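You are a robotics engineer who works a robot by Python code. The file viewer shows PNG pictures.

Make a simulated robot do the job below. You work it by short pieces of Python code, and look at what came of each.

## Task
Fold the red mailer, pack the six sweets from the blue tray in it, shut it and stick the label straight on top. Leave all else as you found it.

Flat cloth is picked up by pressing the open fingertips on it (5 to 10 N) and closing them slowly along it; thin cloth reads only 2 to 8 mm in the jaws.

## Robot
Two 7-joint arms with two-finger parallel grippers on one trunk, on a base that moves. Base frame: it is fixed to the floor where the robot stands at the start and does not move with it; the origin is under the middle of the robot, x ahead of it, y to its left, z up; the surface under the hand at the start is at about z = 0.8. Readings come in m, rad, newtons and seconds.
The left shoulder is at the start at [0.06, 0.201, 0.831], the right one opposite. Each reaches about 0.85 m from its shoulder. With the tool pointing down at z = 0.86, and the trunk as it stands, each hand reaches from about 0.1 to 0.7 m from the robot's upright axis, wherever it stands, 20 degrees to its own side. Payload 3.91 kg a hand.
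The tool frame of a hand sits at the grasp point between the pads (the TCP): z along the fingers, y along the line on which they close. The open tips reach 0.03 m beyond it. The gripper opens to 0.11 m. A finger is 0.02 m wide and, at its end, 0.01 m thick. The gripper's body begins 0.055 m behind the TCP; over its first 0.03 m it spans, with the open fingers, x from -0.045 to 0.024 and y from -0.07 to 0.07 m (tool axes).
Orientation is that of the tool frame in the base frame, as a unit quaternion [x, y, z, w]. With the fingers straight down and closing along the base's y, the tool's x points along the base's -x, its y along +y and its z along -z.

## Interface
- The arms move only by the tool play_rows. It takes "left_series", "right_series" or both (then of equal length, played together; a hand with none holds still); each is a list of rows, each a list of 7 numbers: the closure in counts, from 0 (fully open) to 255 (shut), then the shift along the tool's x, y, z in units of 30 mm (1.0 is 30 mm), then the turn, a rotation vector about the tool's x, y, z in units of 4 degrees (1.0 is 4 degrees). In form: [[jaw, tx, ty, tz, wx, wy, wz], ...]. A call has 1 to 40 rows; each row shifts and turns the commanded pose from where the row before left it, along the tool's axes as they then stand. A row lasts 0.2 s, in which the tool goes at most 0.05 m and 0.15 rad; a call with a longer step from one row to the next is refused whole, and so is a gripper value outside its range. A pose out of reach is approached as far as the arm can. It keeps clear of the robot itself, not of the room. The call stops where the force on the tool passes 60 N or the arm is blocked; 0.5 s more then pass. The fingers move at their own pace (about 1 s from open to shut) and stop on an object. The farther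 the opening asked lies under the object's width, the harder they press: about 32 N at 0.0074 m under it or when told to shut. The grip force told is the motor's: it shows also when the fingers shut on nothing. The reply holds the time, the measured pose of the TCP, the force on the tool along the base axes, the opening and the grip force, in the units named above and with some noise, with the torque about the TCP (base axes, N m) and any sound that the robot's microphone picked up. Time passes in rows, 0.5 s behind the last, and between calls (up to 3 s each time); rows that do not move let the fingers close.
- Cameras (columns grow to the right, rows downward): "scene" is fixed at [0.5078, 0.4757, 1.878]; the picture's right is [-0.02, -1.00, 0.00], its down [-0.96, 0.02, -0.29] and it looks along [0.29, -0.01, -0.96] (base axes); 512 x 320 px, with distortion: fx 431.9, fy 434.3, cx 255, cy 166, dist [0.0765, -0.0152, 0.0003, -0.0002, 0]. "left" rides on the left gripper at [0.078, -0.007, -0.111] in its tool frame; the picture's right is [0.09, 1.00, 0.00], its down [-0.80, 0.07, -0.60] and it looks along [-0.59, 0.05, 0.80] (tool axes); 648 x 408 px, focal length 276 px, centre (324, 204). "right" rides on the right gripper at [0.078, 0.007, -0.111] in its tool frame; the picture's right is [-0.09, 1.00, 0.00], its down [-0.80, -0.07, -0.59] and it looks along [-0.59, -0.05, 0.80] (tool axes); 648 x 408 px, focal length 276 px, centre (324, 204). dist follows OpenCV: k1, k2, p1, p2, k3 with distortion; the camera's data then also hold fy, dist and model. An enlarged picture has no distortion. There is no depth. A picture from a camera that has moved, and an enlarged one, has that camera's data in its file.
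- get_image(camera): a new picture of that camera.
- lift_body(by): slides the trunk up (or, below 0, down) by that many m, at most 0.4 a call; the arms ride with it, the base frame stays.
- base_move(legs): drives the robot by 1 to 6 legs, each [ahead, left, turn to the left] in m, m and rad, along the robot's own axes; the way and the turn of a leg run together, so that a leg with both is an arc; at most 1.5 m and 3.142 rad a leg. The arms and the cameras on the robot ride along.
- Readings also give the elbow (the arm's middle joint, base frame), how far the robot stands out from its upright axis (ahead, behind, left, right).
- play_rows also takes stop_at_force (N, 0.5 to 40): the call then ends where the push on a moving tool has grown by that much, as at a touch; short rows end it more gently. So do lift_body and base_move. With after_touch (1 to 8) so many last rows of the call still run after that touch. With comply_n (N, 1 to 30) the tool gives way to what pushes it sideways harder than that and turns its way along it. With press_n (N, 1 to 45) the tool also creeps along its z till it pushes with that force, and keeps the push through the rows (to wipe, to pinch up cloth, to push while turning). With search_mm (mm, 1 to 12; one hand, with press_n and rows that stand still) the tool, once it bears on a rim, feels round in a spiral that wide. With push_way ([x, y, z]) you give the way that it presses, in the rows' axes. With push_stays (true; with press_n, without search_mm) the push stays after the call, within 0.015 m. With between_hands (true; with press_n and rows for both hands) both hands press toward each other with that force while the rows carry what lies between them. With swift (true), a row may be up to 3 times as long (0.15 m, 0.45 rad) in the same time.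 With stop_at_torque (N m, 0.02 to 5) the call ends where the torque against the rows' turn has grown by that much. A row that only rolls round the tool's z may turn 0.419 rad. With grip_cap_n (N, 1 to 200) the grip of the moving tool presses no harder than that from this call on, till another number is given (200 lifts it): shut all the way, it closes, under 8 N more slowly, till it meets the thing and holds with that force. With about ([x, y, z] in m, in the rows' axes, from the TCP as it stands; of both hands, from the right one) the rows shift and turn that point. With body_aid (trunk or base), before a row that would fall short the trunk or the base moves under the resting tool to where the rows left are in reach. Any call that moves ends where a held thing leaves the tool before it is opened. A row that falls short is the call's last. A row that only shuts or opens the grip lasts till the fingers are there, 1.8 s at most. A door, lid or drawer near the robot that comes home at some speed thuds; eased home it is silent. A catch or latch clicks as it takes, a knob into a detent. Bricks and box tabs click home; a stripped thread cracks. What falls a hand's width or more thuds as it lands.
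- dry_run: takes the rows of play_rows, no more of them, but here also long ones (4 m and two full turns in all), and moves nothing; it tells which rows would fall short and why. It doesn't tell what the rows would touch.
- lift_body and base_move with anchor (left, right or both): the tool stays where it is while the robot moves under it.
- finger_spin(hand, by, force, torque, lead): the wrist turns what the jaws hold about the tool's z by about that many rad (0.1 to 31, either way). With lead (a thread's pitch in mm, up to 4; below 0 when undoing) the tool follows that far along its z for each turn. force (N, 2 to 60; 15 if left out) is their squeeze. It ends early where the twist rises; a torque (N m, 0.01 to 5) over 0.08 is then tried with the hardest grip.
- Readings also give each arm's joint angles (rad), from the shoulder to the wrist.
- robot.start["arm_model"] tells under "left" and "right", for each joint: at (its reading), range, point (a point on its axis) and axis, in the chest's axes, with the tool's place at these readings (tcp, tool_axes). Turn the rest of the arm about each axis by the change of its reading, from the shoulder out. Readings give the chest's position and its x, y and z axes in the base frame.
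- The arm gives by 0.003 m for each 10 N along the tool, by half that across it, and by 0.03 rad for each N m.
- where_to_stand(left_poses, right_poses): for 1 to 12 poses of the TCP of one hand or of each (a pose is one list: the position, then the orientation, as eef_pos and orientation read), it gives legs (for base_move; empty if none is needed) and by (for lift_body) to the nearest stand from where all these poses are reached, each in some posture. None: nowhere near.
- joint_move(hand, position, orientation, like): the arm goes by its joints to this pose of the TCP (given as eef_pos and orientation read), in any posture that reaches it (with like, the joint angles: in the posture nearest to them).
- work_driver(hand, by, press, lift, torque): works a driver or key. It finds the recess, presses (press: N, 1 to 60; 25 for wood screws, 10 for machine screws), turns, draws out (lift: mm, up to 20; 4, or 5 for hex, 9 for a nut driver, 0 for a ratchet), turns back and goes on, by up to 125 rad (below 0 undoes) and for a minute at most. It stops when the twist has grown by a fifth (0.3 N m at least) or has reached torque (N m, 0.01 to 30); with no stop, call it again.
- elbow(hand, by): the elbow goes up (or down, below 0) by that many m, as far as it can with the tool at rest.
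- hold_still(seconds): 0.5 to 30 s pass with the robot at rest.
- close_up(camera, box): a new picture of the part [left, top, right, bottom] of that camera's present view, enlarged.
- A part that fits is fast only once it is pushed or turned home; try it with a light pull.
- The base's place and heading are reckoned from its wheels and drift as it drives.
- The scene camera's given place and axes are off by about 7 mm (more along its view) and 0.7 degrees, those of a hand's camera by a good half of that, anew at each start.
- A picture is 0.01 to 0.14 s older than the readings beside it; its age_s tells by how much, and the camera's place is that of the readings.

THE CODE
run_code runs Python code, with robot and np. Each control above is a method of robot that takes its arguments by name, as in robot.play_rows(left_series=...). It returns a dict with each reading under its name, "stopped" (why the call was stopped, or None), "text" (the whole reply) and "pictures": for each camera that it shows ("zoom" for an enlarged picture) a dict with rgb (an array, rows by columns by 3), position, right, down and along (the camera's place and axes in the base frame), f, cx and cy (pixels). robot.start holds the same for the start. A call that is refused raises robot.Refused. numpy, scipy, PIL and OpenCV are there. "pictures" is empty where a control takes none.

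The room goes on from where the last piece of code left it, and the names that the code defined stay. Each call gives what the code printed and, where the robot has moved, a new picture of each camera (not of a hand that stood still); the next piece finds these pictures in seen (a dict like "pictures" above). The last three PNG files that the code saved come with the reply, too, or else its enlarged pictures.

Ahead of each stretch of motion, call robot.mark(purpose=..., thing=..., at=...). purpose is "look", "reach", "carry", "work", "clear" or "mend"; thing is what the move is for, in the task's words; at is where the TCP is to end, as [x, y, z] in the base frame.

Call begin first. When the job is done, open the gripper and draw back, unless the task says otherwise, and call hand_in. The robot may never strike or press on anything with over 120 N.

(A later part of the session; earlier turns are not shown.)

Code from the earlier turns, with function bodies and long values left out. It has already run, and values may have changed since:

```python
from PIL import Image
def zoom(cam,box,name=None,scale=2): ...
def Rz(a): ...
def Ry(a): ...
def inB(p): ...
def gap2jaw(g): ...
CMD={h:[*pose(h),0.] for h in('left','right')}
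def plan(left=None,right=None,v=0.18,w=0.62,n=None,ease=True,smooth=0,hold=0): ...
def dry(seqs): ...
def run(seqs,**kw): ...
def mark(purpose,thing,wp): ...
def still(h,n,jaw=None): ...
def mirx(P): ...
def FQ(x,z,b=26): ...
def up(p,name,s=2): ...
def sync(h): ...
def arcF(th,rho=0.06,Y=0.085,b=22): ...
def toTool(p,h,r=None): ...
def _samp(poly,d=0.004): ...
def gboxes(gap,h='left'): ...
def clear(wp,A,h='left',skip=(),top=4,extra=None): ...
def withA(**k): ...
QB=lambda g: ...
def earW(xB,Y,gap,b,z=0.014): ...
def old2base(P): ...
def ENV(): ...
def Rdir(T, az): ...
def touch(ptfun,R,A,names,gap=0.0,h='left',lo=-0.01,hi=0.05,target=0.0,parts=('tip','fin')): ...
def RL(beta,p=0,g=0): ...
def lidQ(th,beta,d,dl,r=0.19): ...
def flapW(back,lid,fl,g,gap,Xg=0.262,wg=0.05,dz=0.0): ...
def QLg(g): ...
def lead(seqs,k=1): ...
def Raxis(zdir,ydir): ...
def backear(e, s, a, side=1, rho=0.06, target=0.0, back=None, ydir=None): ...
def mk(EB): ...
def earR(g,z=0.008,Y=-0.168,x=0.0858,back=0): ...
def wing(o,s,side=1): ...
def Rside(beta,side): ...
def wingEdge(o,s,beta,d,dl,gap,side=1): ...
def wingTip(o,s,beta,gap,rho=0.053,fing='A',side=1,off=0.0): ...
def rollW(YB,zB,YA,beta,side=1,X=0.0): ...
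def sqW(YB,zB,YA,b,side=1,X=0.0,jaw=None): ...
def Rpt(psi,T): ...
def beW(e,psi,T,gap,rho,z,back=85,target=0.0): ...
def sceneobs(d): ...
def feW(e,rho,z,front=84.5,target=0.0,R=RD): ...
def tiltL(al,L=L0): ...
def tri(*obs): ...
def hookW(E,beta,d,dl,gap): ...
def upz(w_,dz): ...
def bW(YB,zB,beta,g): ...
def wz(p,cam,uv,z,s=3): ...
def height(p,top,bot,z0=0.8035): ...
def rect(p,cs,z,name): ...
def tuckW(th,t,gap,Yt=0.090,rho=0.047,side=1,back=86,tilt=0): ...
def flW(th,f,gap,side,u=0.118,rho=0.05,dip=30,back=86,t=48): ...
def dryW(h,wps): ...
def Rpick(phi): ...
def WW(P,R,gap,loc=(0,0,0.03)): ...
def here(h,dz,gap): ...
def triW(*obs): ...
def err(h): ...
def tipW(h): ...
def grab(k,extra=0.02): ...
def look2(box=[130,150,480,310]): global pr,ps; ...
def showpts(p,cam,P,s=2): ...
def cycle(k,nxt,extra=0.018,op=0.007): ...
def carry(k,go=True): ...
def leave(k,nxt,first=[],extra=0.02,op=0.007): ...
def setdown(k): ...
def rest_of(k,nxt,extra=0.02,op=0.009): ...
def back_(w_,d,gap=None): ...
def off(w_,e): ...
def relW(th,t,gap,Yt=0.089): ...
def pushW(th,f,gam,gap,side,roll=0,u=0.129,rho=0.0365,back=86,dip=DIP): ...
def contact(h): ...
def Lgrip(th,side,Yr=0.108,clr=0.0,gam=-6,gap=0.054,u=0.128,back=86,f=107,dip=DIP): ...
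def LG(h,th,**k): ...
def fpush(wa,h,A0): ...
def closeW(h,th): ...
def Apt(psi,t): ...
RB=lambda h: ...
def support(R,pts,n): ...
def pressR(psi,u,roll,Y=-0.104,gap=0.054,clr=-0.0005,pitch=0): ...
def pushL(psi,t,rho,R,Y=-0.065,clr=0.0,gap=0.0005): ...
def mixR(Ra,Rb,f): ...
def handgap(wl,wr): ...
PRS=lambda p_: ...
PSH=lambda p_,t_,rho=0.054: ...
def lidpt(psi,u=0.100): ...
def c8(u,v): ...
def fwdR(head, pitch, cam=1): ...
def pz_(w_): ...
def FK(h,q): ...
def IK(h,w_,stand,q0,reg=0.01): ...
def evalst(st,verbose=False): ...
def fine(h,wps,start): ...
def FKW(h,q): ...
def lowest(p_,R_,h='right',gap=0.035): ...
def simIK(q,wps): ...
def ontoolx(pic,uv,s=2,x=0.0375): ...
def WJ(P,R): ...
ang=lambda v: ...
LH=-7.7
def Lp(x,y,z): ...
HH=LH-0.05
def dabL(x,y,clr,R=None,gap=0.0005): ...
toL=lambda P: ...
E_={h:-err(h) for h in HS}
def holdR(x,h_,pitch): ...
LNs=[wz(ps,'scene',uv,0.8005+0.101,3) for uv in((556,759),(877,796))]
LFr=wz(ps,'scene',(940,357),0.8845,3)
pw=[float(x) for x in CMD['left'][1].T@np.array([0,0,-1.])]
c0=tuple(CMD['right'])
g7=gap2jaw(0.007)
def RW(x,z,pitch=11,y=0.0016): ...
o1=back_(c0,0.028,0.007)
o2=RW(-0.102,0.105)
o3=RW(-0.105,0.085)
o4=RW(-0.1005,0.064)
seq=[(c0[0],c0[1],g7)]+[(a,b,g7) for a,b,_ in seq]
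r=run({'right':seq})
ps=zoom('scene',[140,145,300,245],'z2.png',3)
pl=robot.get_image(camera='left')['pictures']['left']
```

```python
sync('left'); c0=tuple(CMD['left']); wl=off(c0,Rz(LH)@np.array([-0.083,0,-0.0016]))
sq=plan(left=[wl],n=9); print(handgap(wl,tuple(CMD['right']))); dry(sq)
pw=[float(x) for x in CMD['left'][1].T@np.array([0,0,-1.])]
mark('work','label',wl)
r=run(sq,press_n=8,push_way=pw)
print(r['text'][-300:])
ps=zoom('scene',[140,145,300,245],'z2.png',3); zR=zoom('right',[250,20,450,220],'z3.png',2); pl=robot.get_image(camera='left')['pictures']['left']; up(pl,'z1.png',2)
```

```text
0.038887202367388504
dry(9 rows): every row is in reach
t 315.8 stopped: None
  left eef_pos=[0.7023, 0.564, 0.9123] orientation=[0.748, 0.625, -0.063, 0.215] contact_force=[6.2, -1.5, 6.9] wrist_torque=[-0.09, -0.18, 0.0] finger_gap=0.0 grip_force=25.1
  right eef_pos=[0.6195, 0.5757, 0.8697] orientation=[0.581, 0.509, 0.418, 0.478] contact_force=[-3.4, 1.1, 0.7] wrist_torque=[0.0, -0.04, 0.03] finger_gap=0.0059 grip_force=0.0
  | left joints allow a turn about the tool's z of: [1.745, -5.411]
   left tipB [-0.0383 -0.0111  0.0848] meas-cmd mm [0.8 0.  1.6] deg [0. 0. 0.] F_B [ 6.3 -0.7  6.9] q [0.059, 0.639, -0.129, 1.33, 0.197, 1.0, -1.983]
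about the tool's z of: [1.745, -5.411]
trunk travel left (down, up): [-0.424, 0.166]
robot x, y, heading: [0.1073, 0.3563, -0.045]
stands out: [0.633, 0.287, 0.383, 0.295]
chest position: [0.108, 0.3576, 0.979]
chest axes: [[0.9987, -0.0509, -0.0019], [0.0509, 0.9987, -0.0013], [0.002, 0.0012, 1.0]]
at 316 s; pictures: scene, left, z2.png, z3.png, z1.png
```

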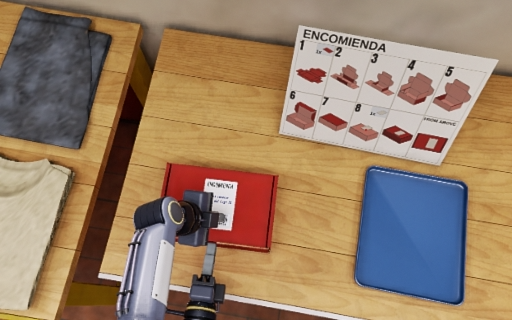

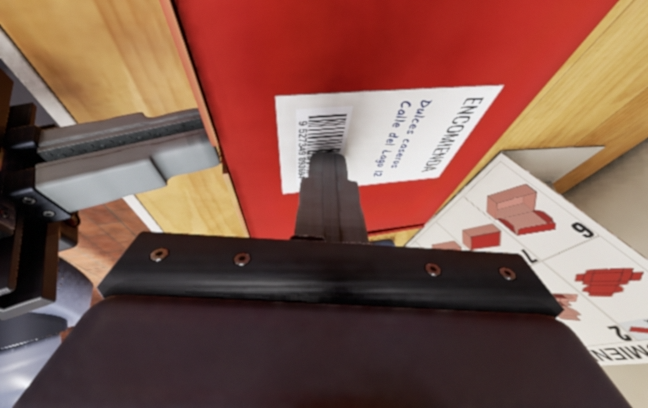

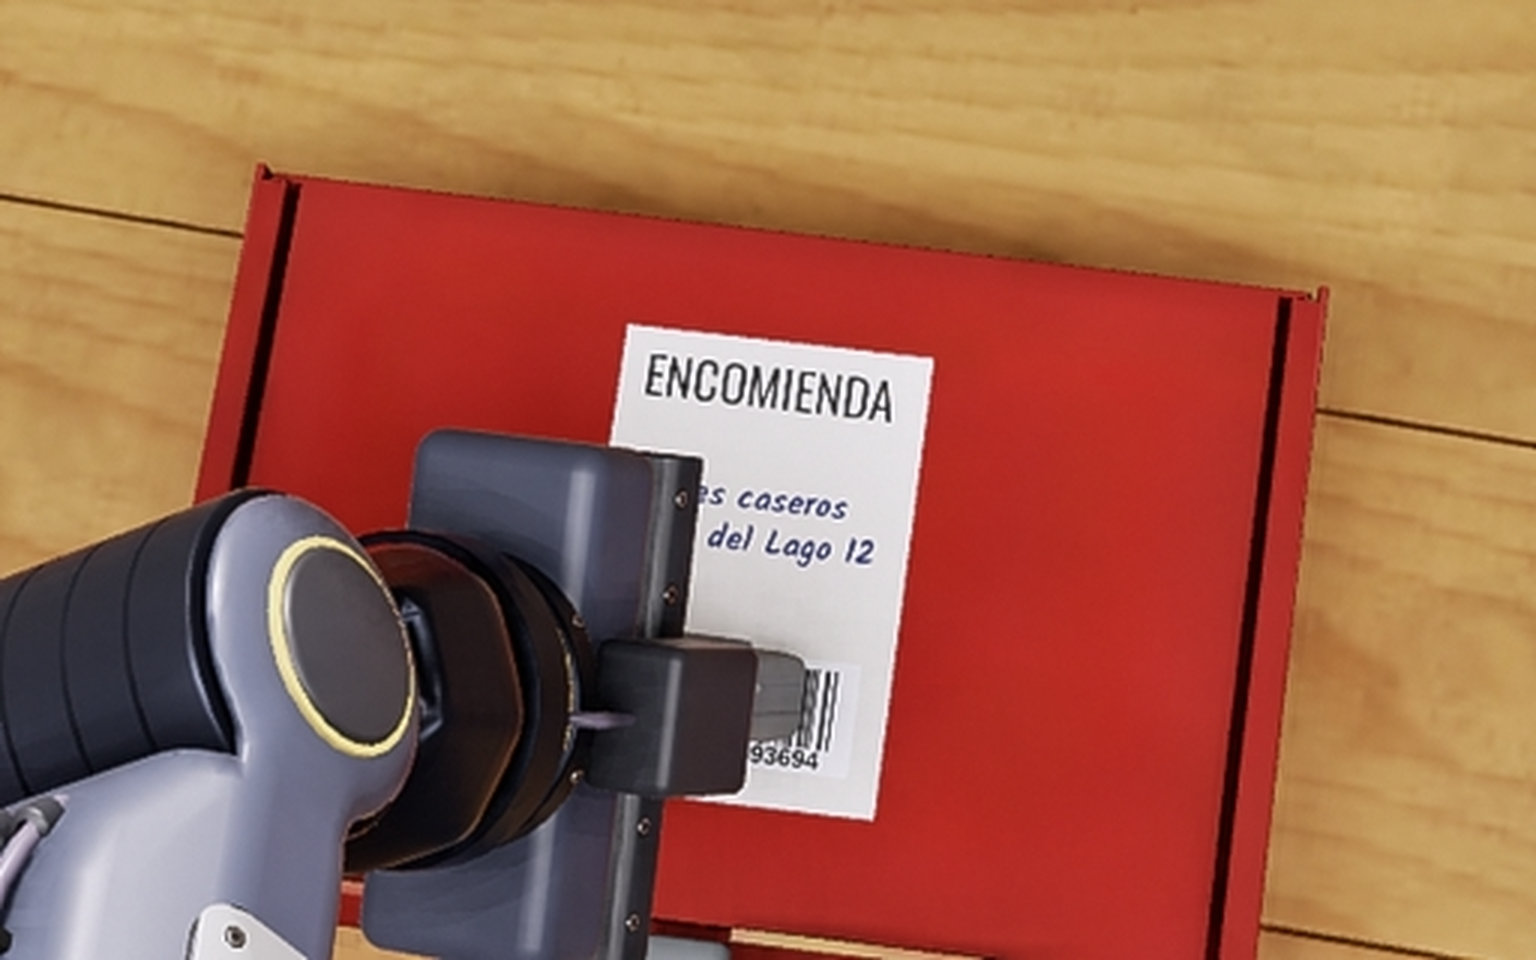

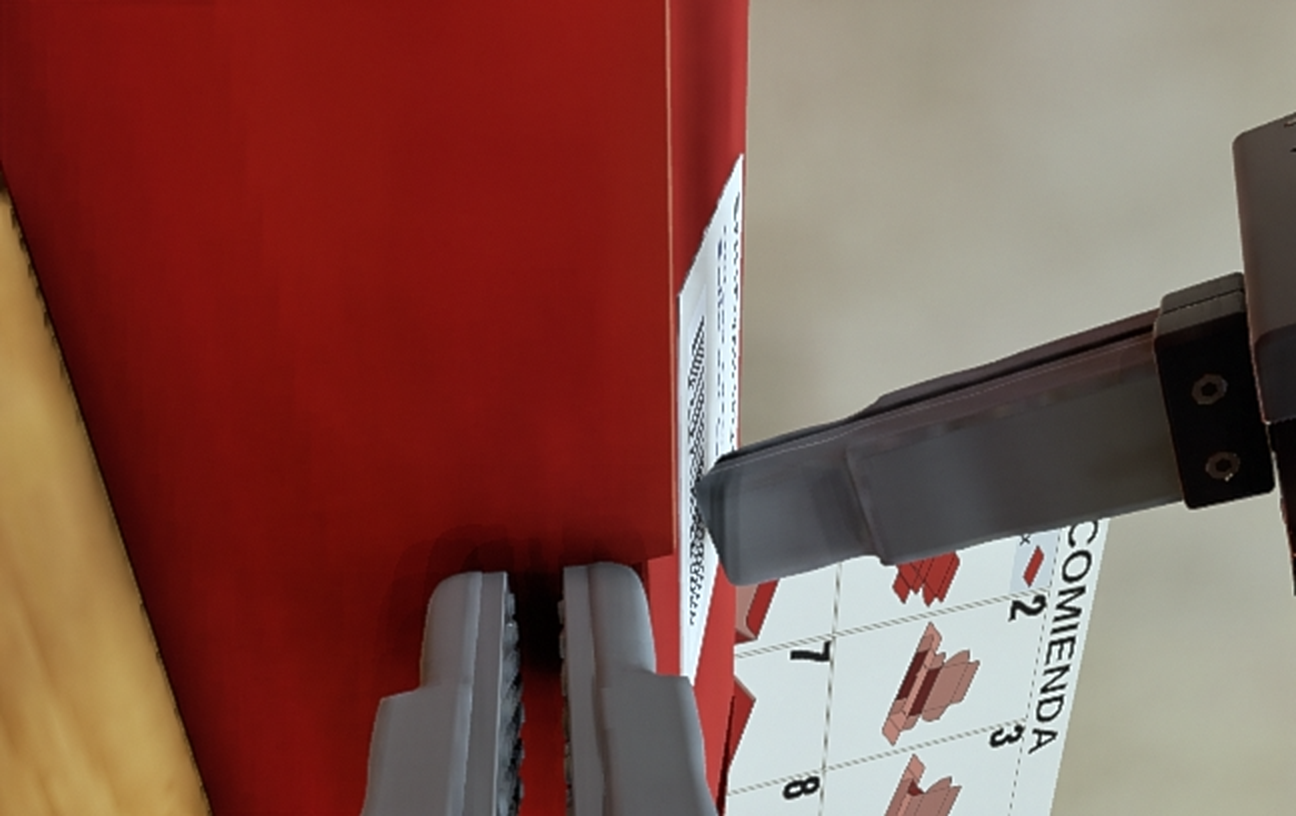

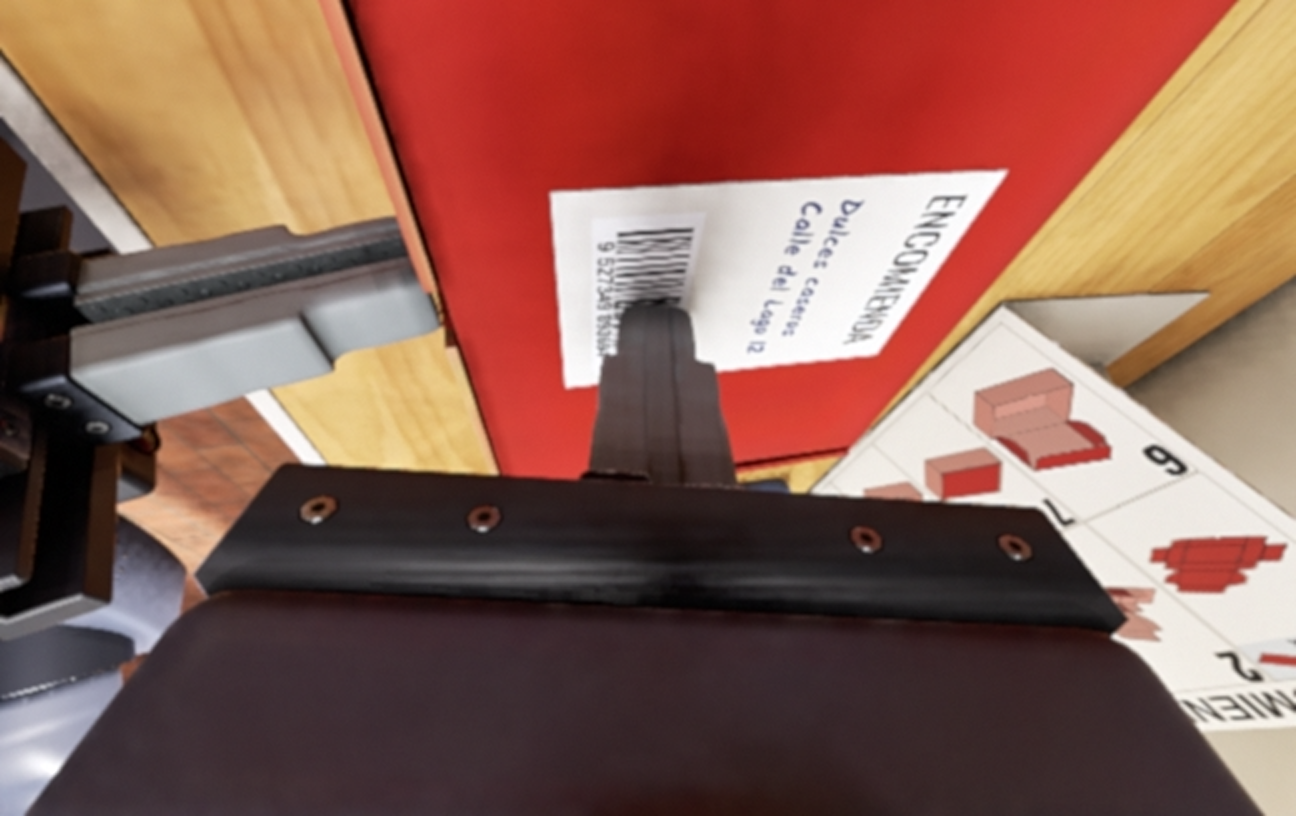

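```python
c0=tuple(CMD['left']); RL_=Rz(LH)
u1=off(c0,RL_@np.array([0.002,0.002,0.025])); u2=(c0[0]+RL_@np.array([-0.012,0.06,0.09]),c0[1],110); u3=(c0[0]+RL_@np.array([-0.03,0.14,0.14]),c0[1],0)
sq=plan(left=[u1,u2,u3],v=0.17,hold=1); print([round(handgap(a,tuple(CMD['right'])),3) for a in sq['left']]); dry(sq)
mark('clear','label',u3)
r=run(sq)
ps=zoom('scene',[135,152,300,255],'z2.png',3); zR=zoom('right',[320,40,420,200],'z3.png',2); zL=zoom('left',[100,60,420,250],'z1.png',2)
```

```text
[np.float64(0.049), np.float64(0.054), np.float64(0.066), np.float64(0.081), np.float64(0.082), np.float64(0.092), np.float64(0.111), np.float64(0.122), np.float64(0.122)]
dry(9 rows): every row is in reach
t 318.0 stopped: None
  left eef_pos=[0.6919, 0.7088, 1.0492] orientation=[0.748, 0.627, -0.069, 0.209] contact_force=[0.3, 0.4, -0.3] wrist_torque=[0.02, 0.0, -0.02] finger_gap=0.1098 grip_force=0.1
  right eef_pos=[0.6206, 0.5758, 0.8695] orientation=[0.58, 0.51, 0.418, 0.479] contact_force=[-1.5, 1.5, 0.5] wrist_torque=[-0.01, -0.06, 0.06] finger_gap=0.0063 grip_force=0.3
  | left joints allow a turn about the tool's z of: [1.047, -5.411]
   left tipB [-0.0685  0.1309  0.2216] meas-cmd mm [ 1.4  2.1 -1.5] deg [ 0.1  1.  -0. ] F_B [ 0.2  0.4 -0.3] q [0.253, 0.578, -0.134, 0.846, 0.19, 1.569, -2.075]
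at 318 s; pictures: scene, left, z2.png, z3.png, z1.png
```

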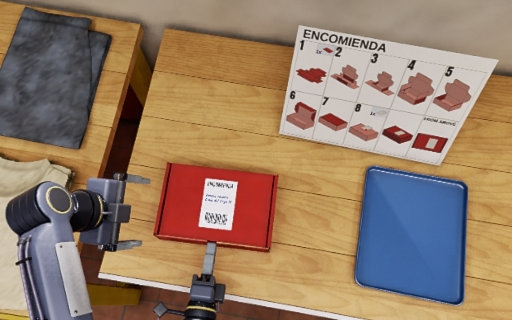

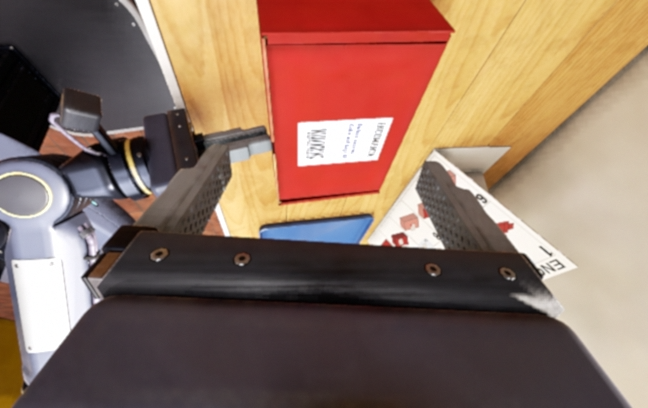

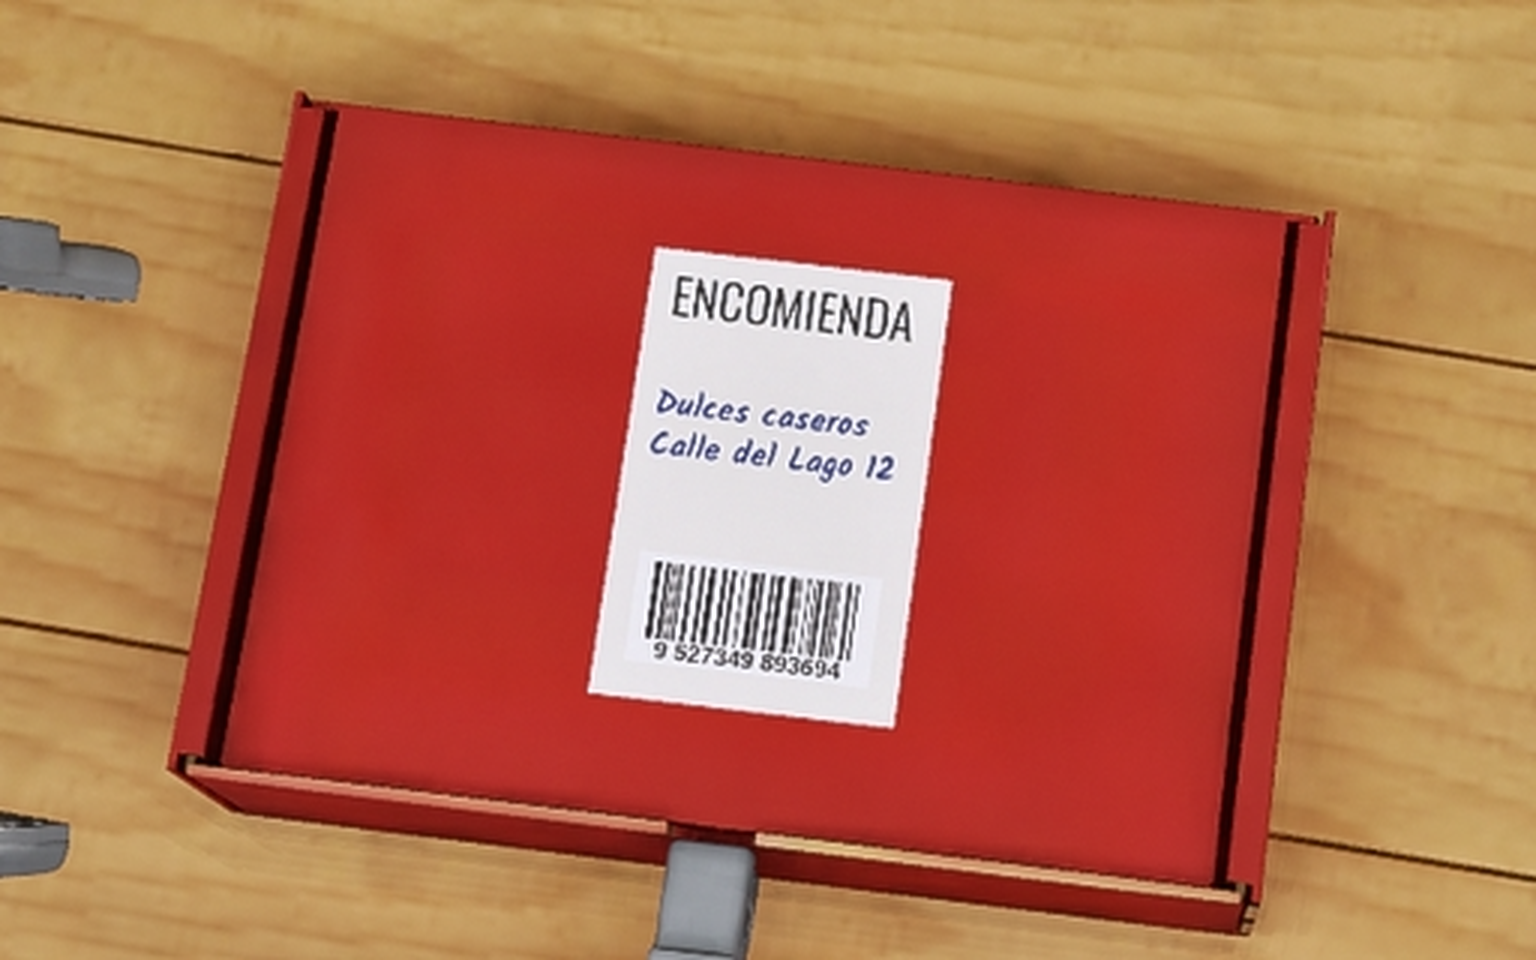

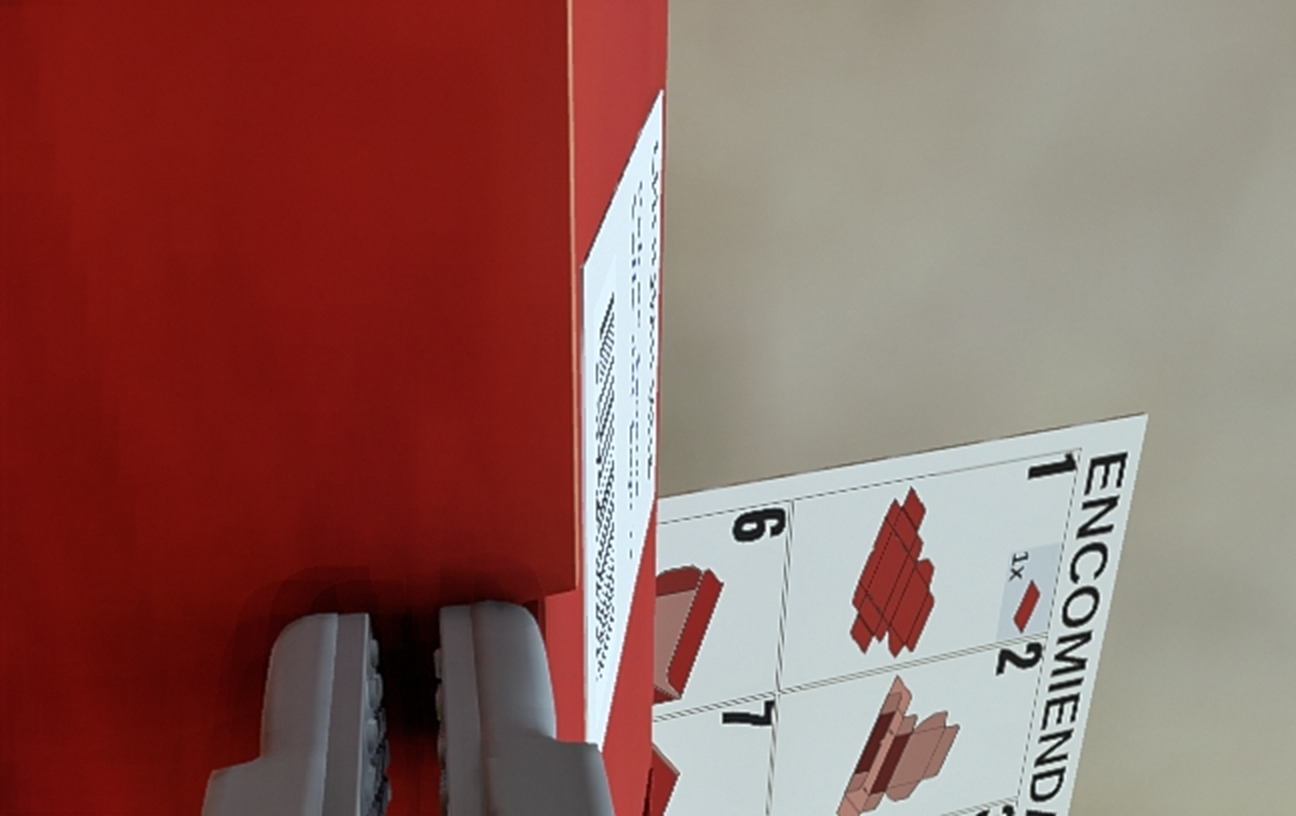

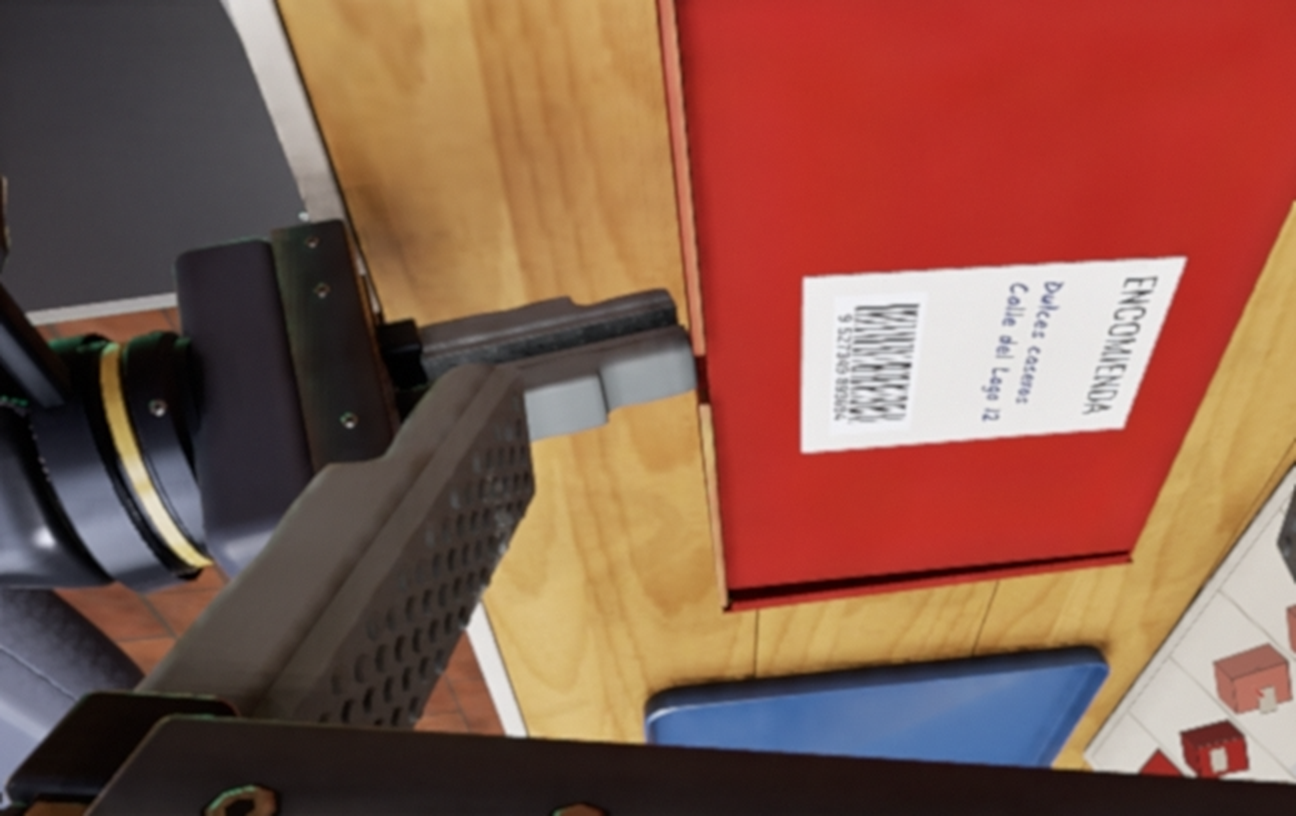

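```python
c0=tuple(CMD['right'])
v1=back_(c0,0.025); v2=(c0[0]+RL_@np.array([-0.04,-0.06,0.065]),c0[1],c0[2]); v3=(c0[0]+RL_@np.array([-0.04,-0.20,0.14]),Rz(LH)@Ry(10)@Rz(-LH)@c0[1],0)
sq=plan(right=[v1,v2,v3],v=0.17,hold=1)
print([round(lowest(a,b,gap=0.11*(1-j/255))[0],3) for a,b,j in sq['right']],[round(handgap(tuple(CMD['left']),a),2) for a in sq['right']]); dry(sq)
mark('clear','red mailer',v3)
r=run(sq)
ps=zoom('scene',[135,152,300,255],'z2.png',3); zL=zoom('left',[200,0,500,210],'z1.png',2); pS=robot.get_image(camera='scene')['pictures']['scene']; up(pS,'z3.png',3)
```

```text
[np.float64(0.822), np.float64(0.841), np.float64(0.865), np.float64(0.888), np.float64(0.906), np.float64(0.924), np.float64(0.93), np.float64(0.935), np.float64(0.938), np.float64(0.938)] [np.float64(0.13), np.float64(0.14), np.float64(0.15), np.float64(0.16), np.float64(0.17), np.float64(0.19), np.float64(0.21), np.float64(0.24), np.float64(0.25), np.float64(0.25)]
dry(10 rows): every row is in reach
t 320.1 stopped: None
  left eef_pos=[0.6919, 0.7086, 1.0491] orientation=[0.748, 0.627, -0.069, 0.209] contact_force=[0.1, -0.2, 1.2] wrist_torque=[-0.01, -0.02, 0.0] finger_gap=0.1098 grip_force=0.1
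  right eef_pos=[0.5548, 0.3839, 1.0107] orientation=[0.619, 0.544, 0.372, 0.426] contact_force=[0.4, -0.3, 0.4] wrist_torque=[0.0, 0.0, 0.01] finger_gap=0.11 grip_force=0.1
  | right joints allow a turn about the tool's z of: [2.269, -3.665]
   right tipB [-0.1392 -0.1981  0.1994] meas-cmd mm [-1.1  0.4  1.5] deg [-0.2  0.1  0.2] F_B [ 0.4 -0.2  0.4] q [-0.918, 0.602, 0.073, 2.018, 1.377, -1.14, 0.651]
at 320 s; pictures: scene, right, z2.png, z1.png, z3.png
```

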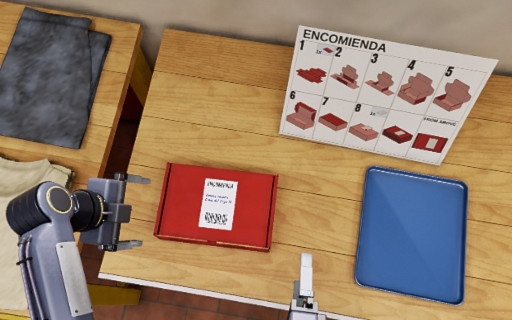

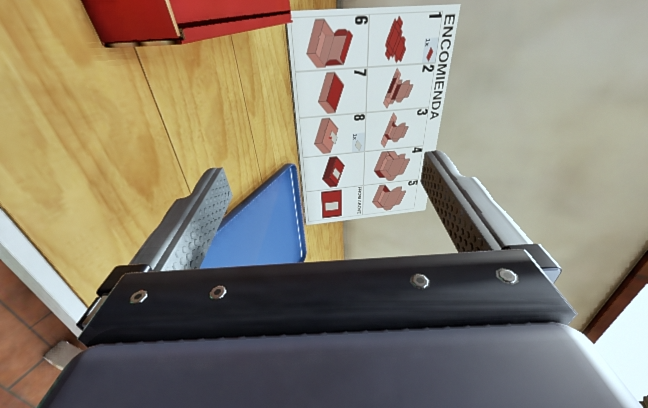

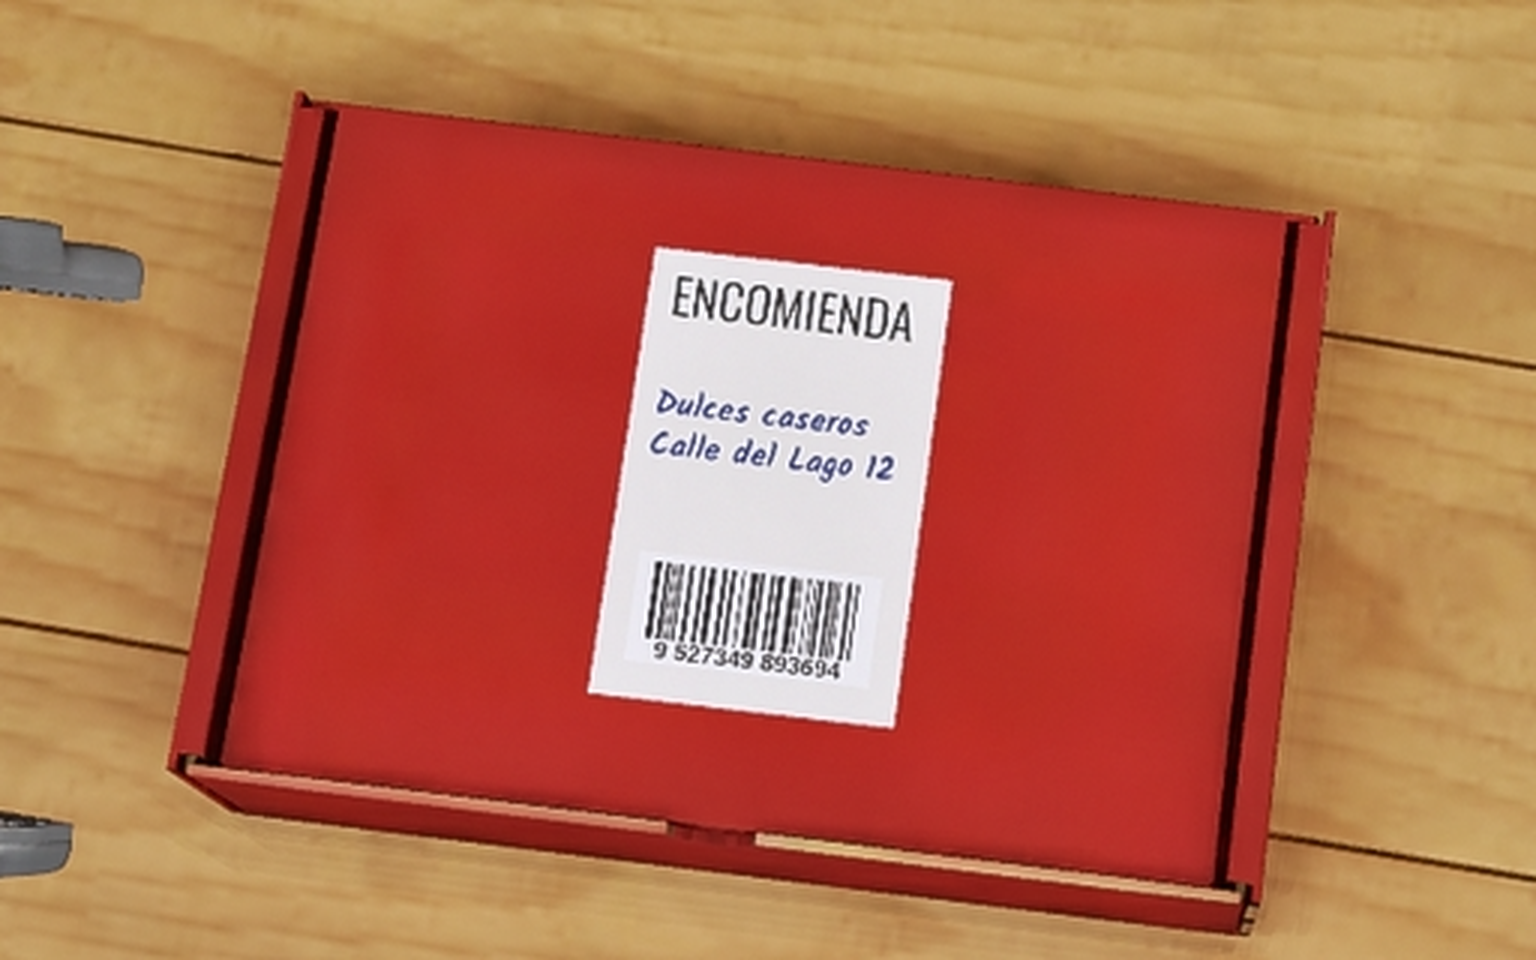

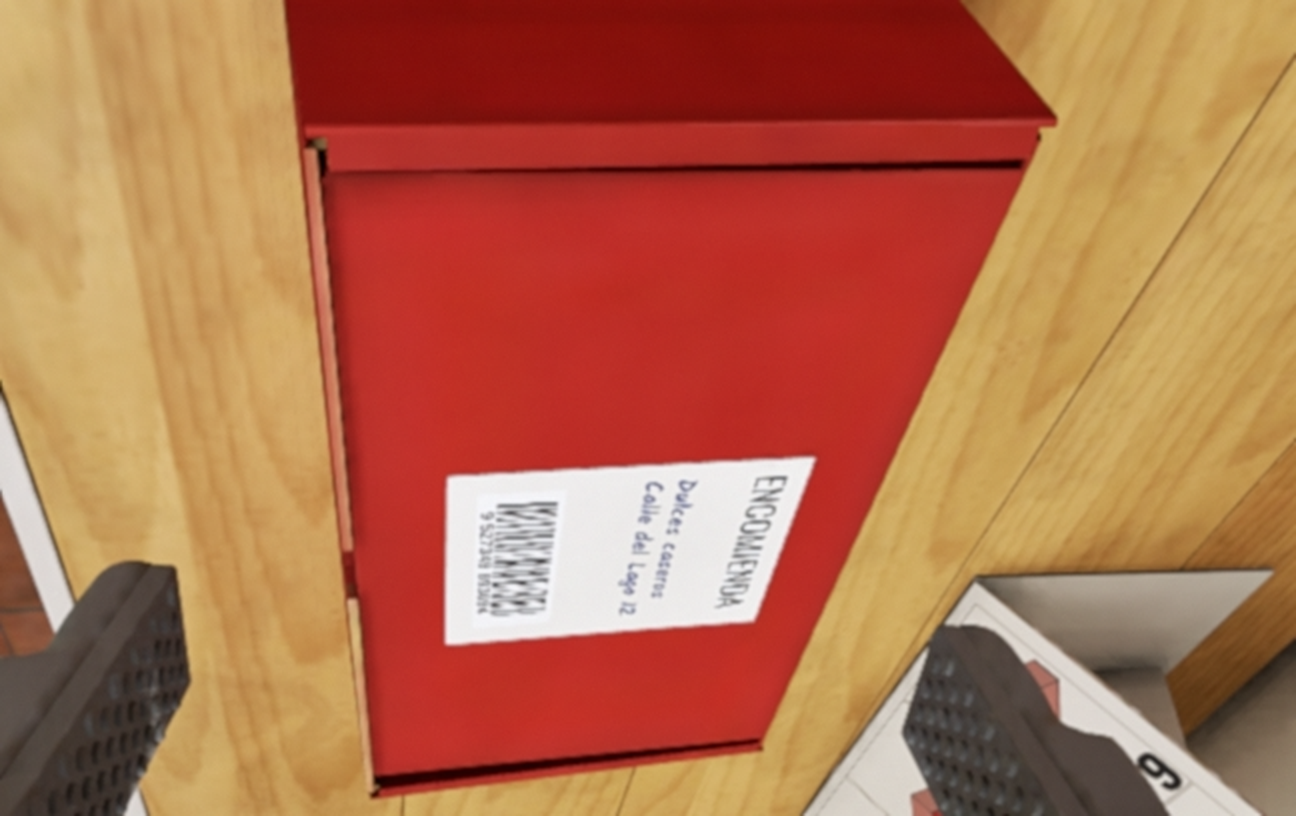

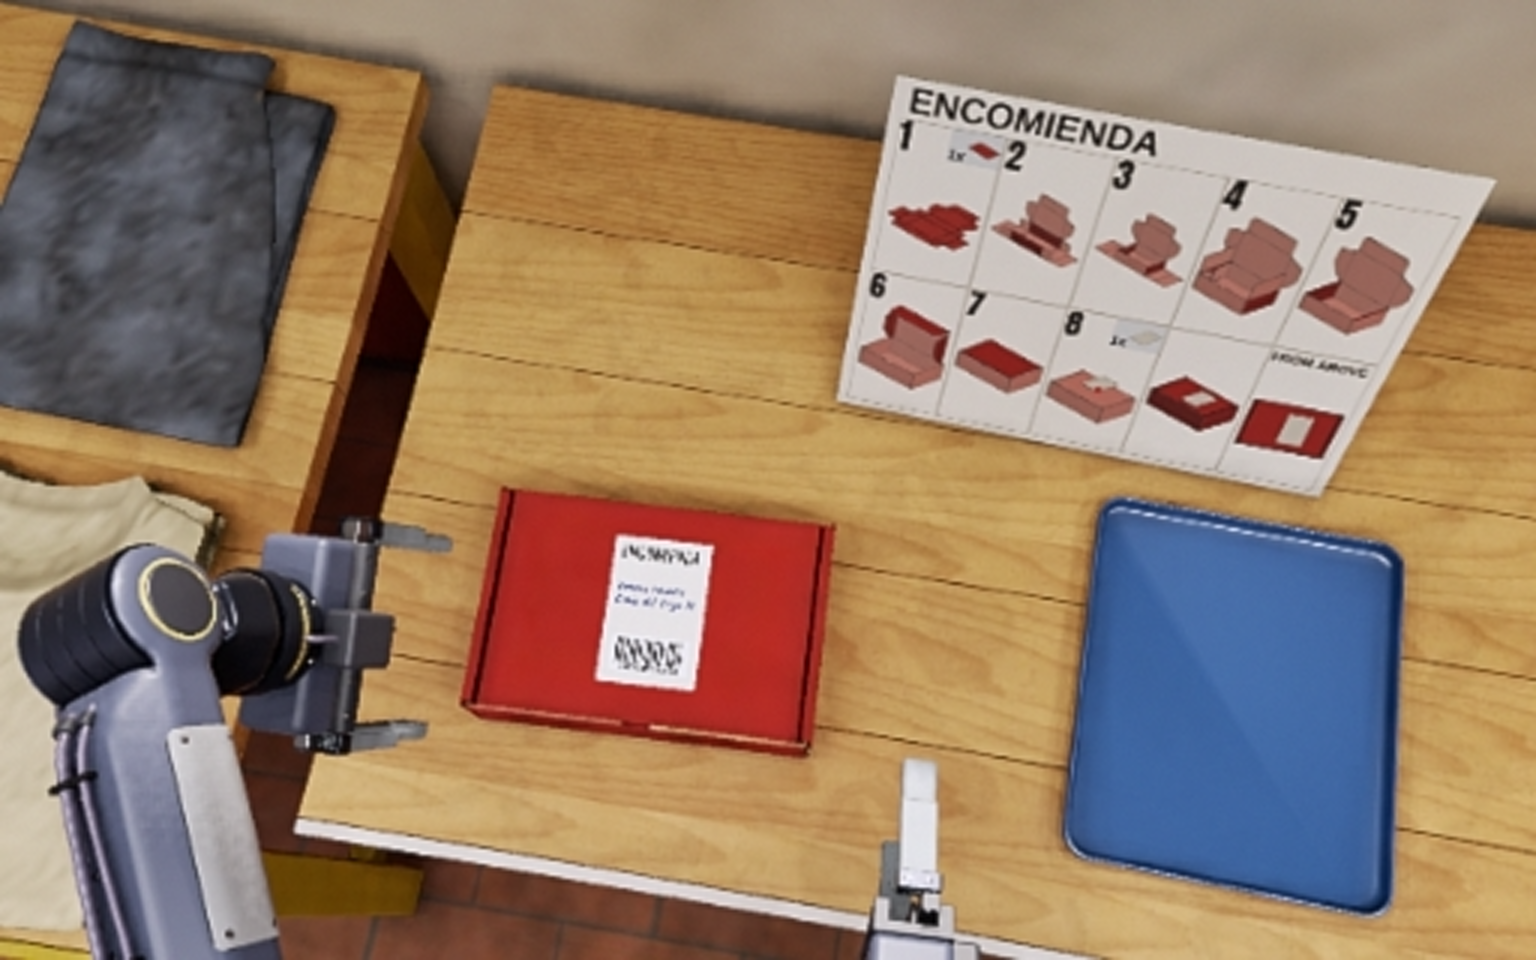

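```python
lab=np.array([wz(ps,'scene',uv,z_,3) for uv,z_ in(((655,246),0.8845),((953,280),0.8845),((894,728),0.882),((587,692),0.882))])
lid=np.array([wz(ps,'scene',uv,z_,3) for uv,z_ in(((338,110),0.885),((1286,220),0.885),((1215,882),0.881),((221,764),0.881))])
hd_=lambda Q: np.mean([ang(Q[0]-Q[1])-90,ang(Q[3]-Q[2])-90,ang(Q[0]-Q[3]),ang(Q[1]-Q[2])])
print('label heading',hd_(lab),'lid heading',hd_(lid),'centre offset mm',np.round(Rz(-hd_(lid))@(lab.mean(0)-lid.mean(0))*1000,1))
for k,(a,b) in dict(front_left=((327,173),(221,764)),back_left=((1024,169),(338,110))).items(): print(k,triW((zL,'left',a,2),(ps,'scene',b,3)))
a=robot.start['pictures']['scene']['rgb']; b=pS['rgb']
Image.fromarray(np.vstack([a,b])).resize((1024,1280),Image.LANCZOS).save('z1.png')
```

```text
label heading -7.867499999999997 lid heading -7.932499999999999 centre offset mm [ 1.  -2.   0.2]
front_left (array([0.6743, 0.6902, 0.877 ]), [1.6, 1.6])
back_left (array([0.8421, 0.6673, 0.8826]), [1.5, 1.5])
at 320 s; pictures: z1.png
```

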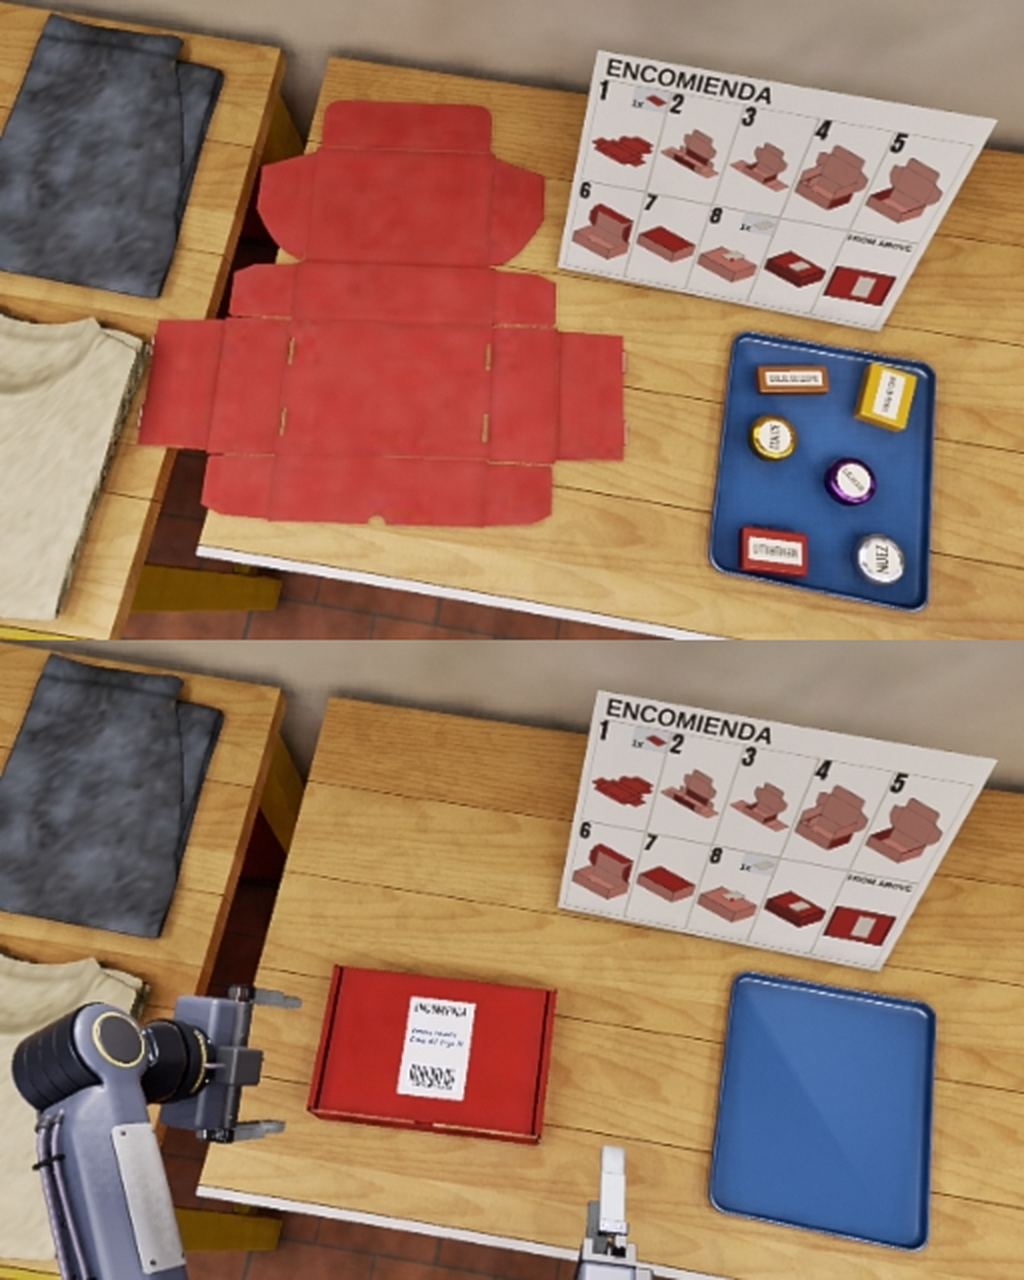

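Request:
hand_in()

```text
Handed in.
```

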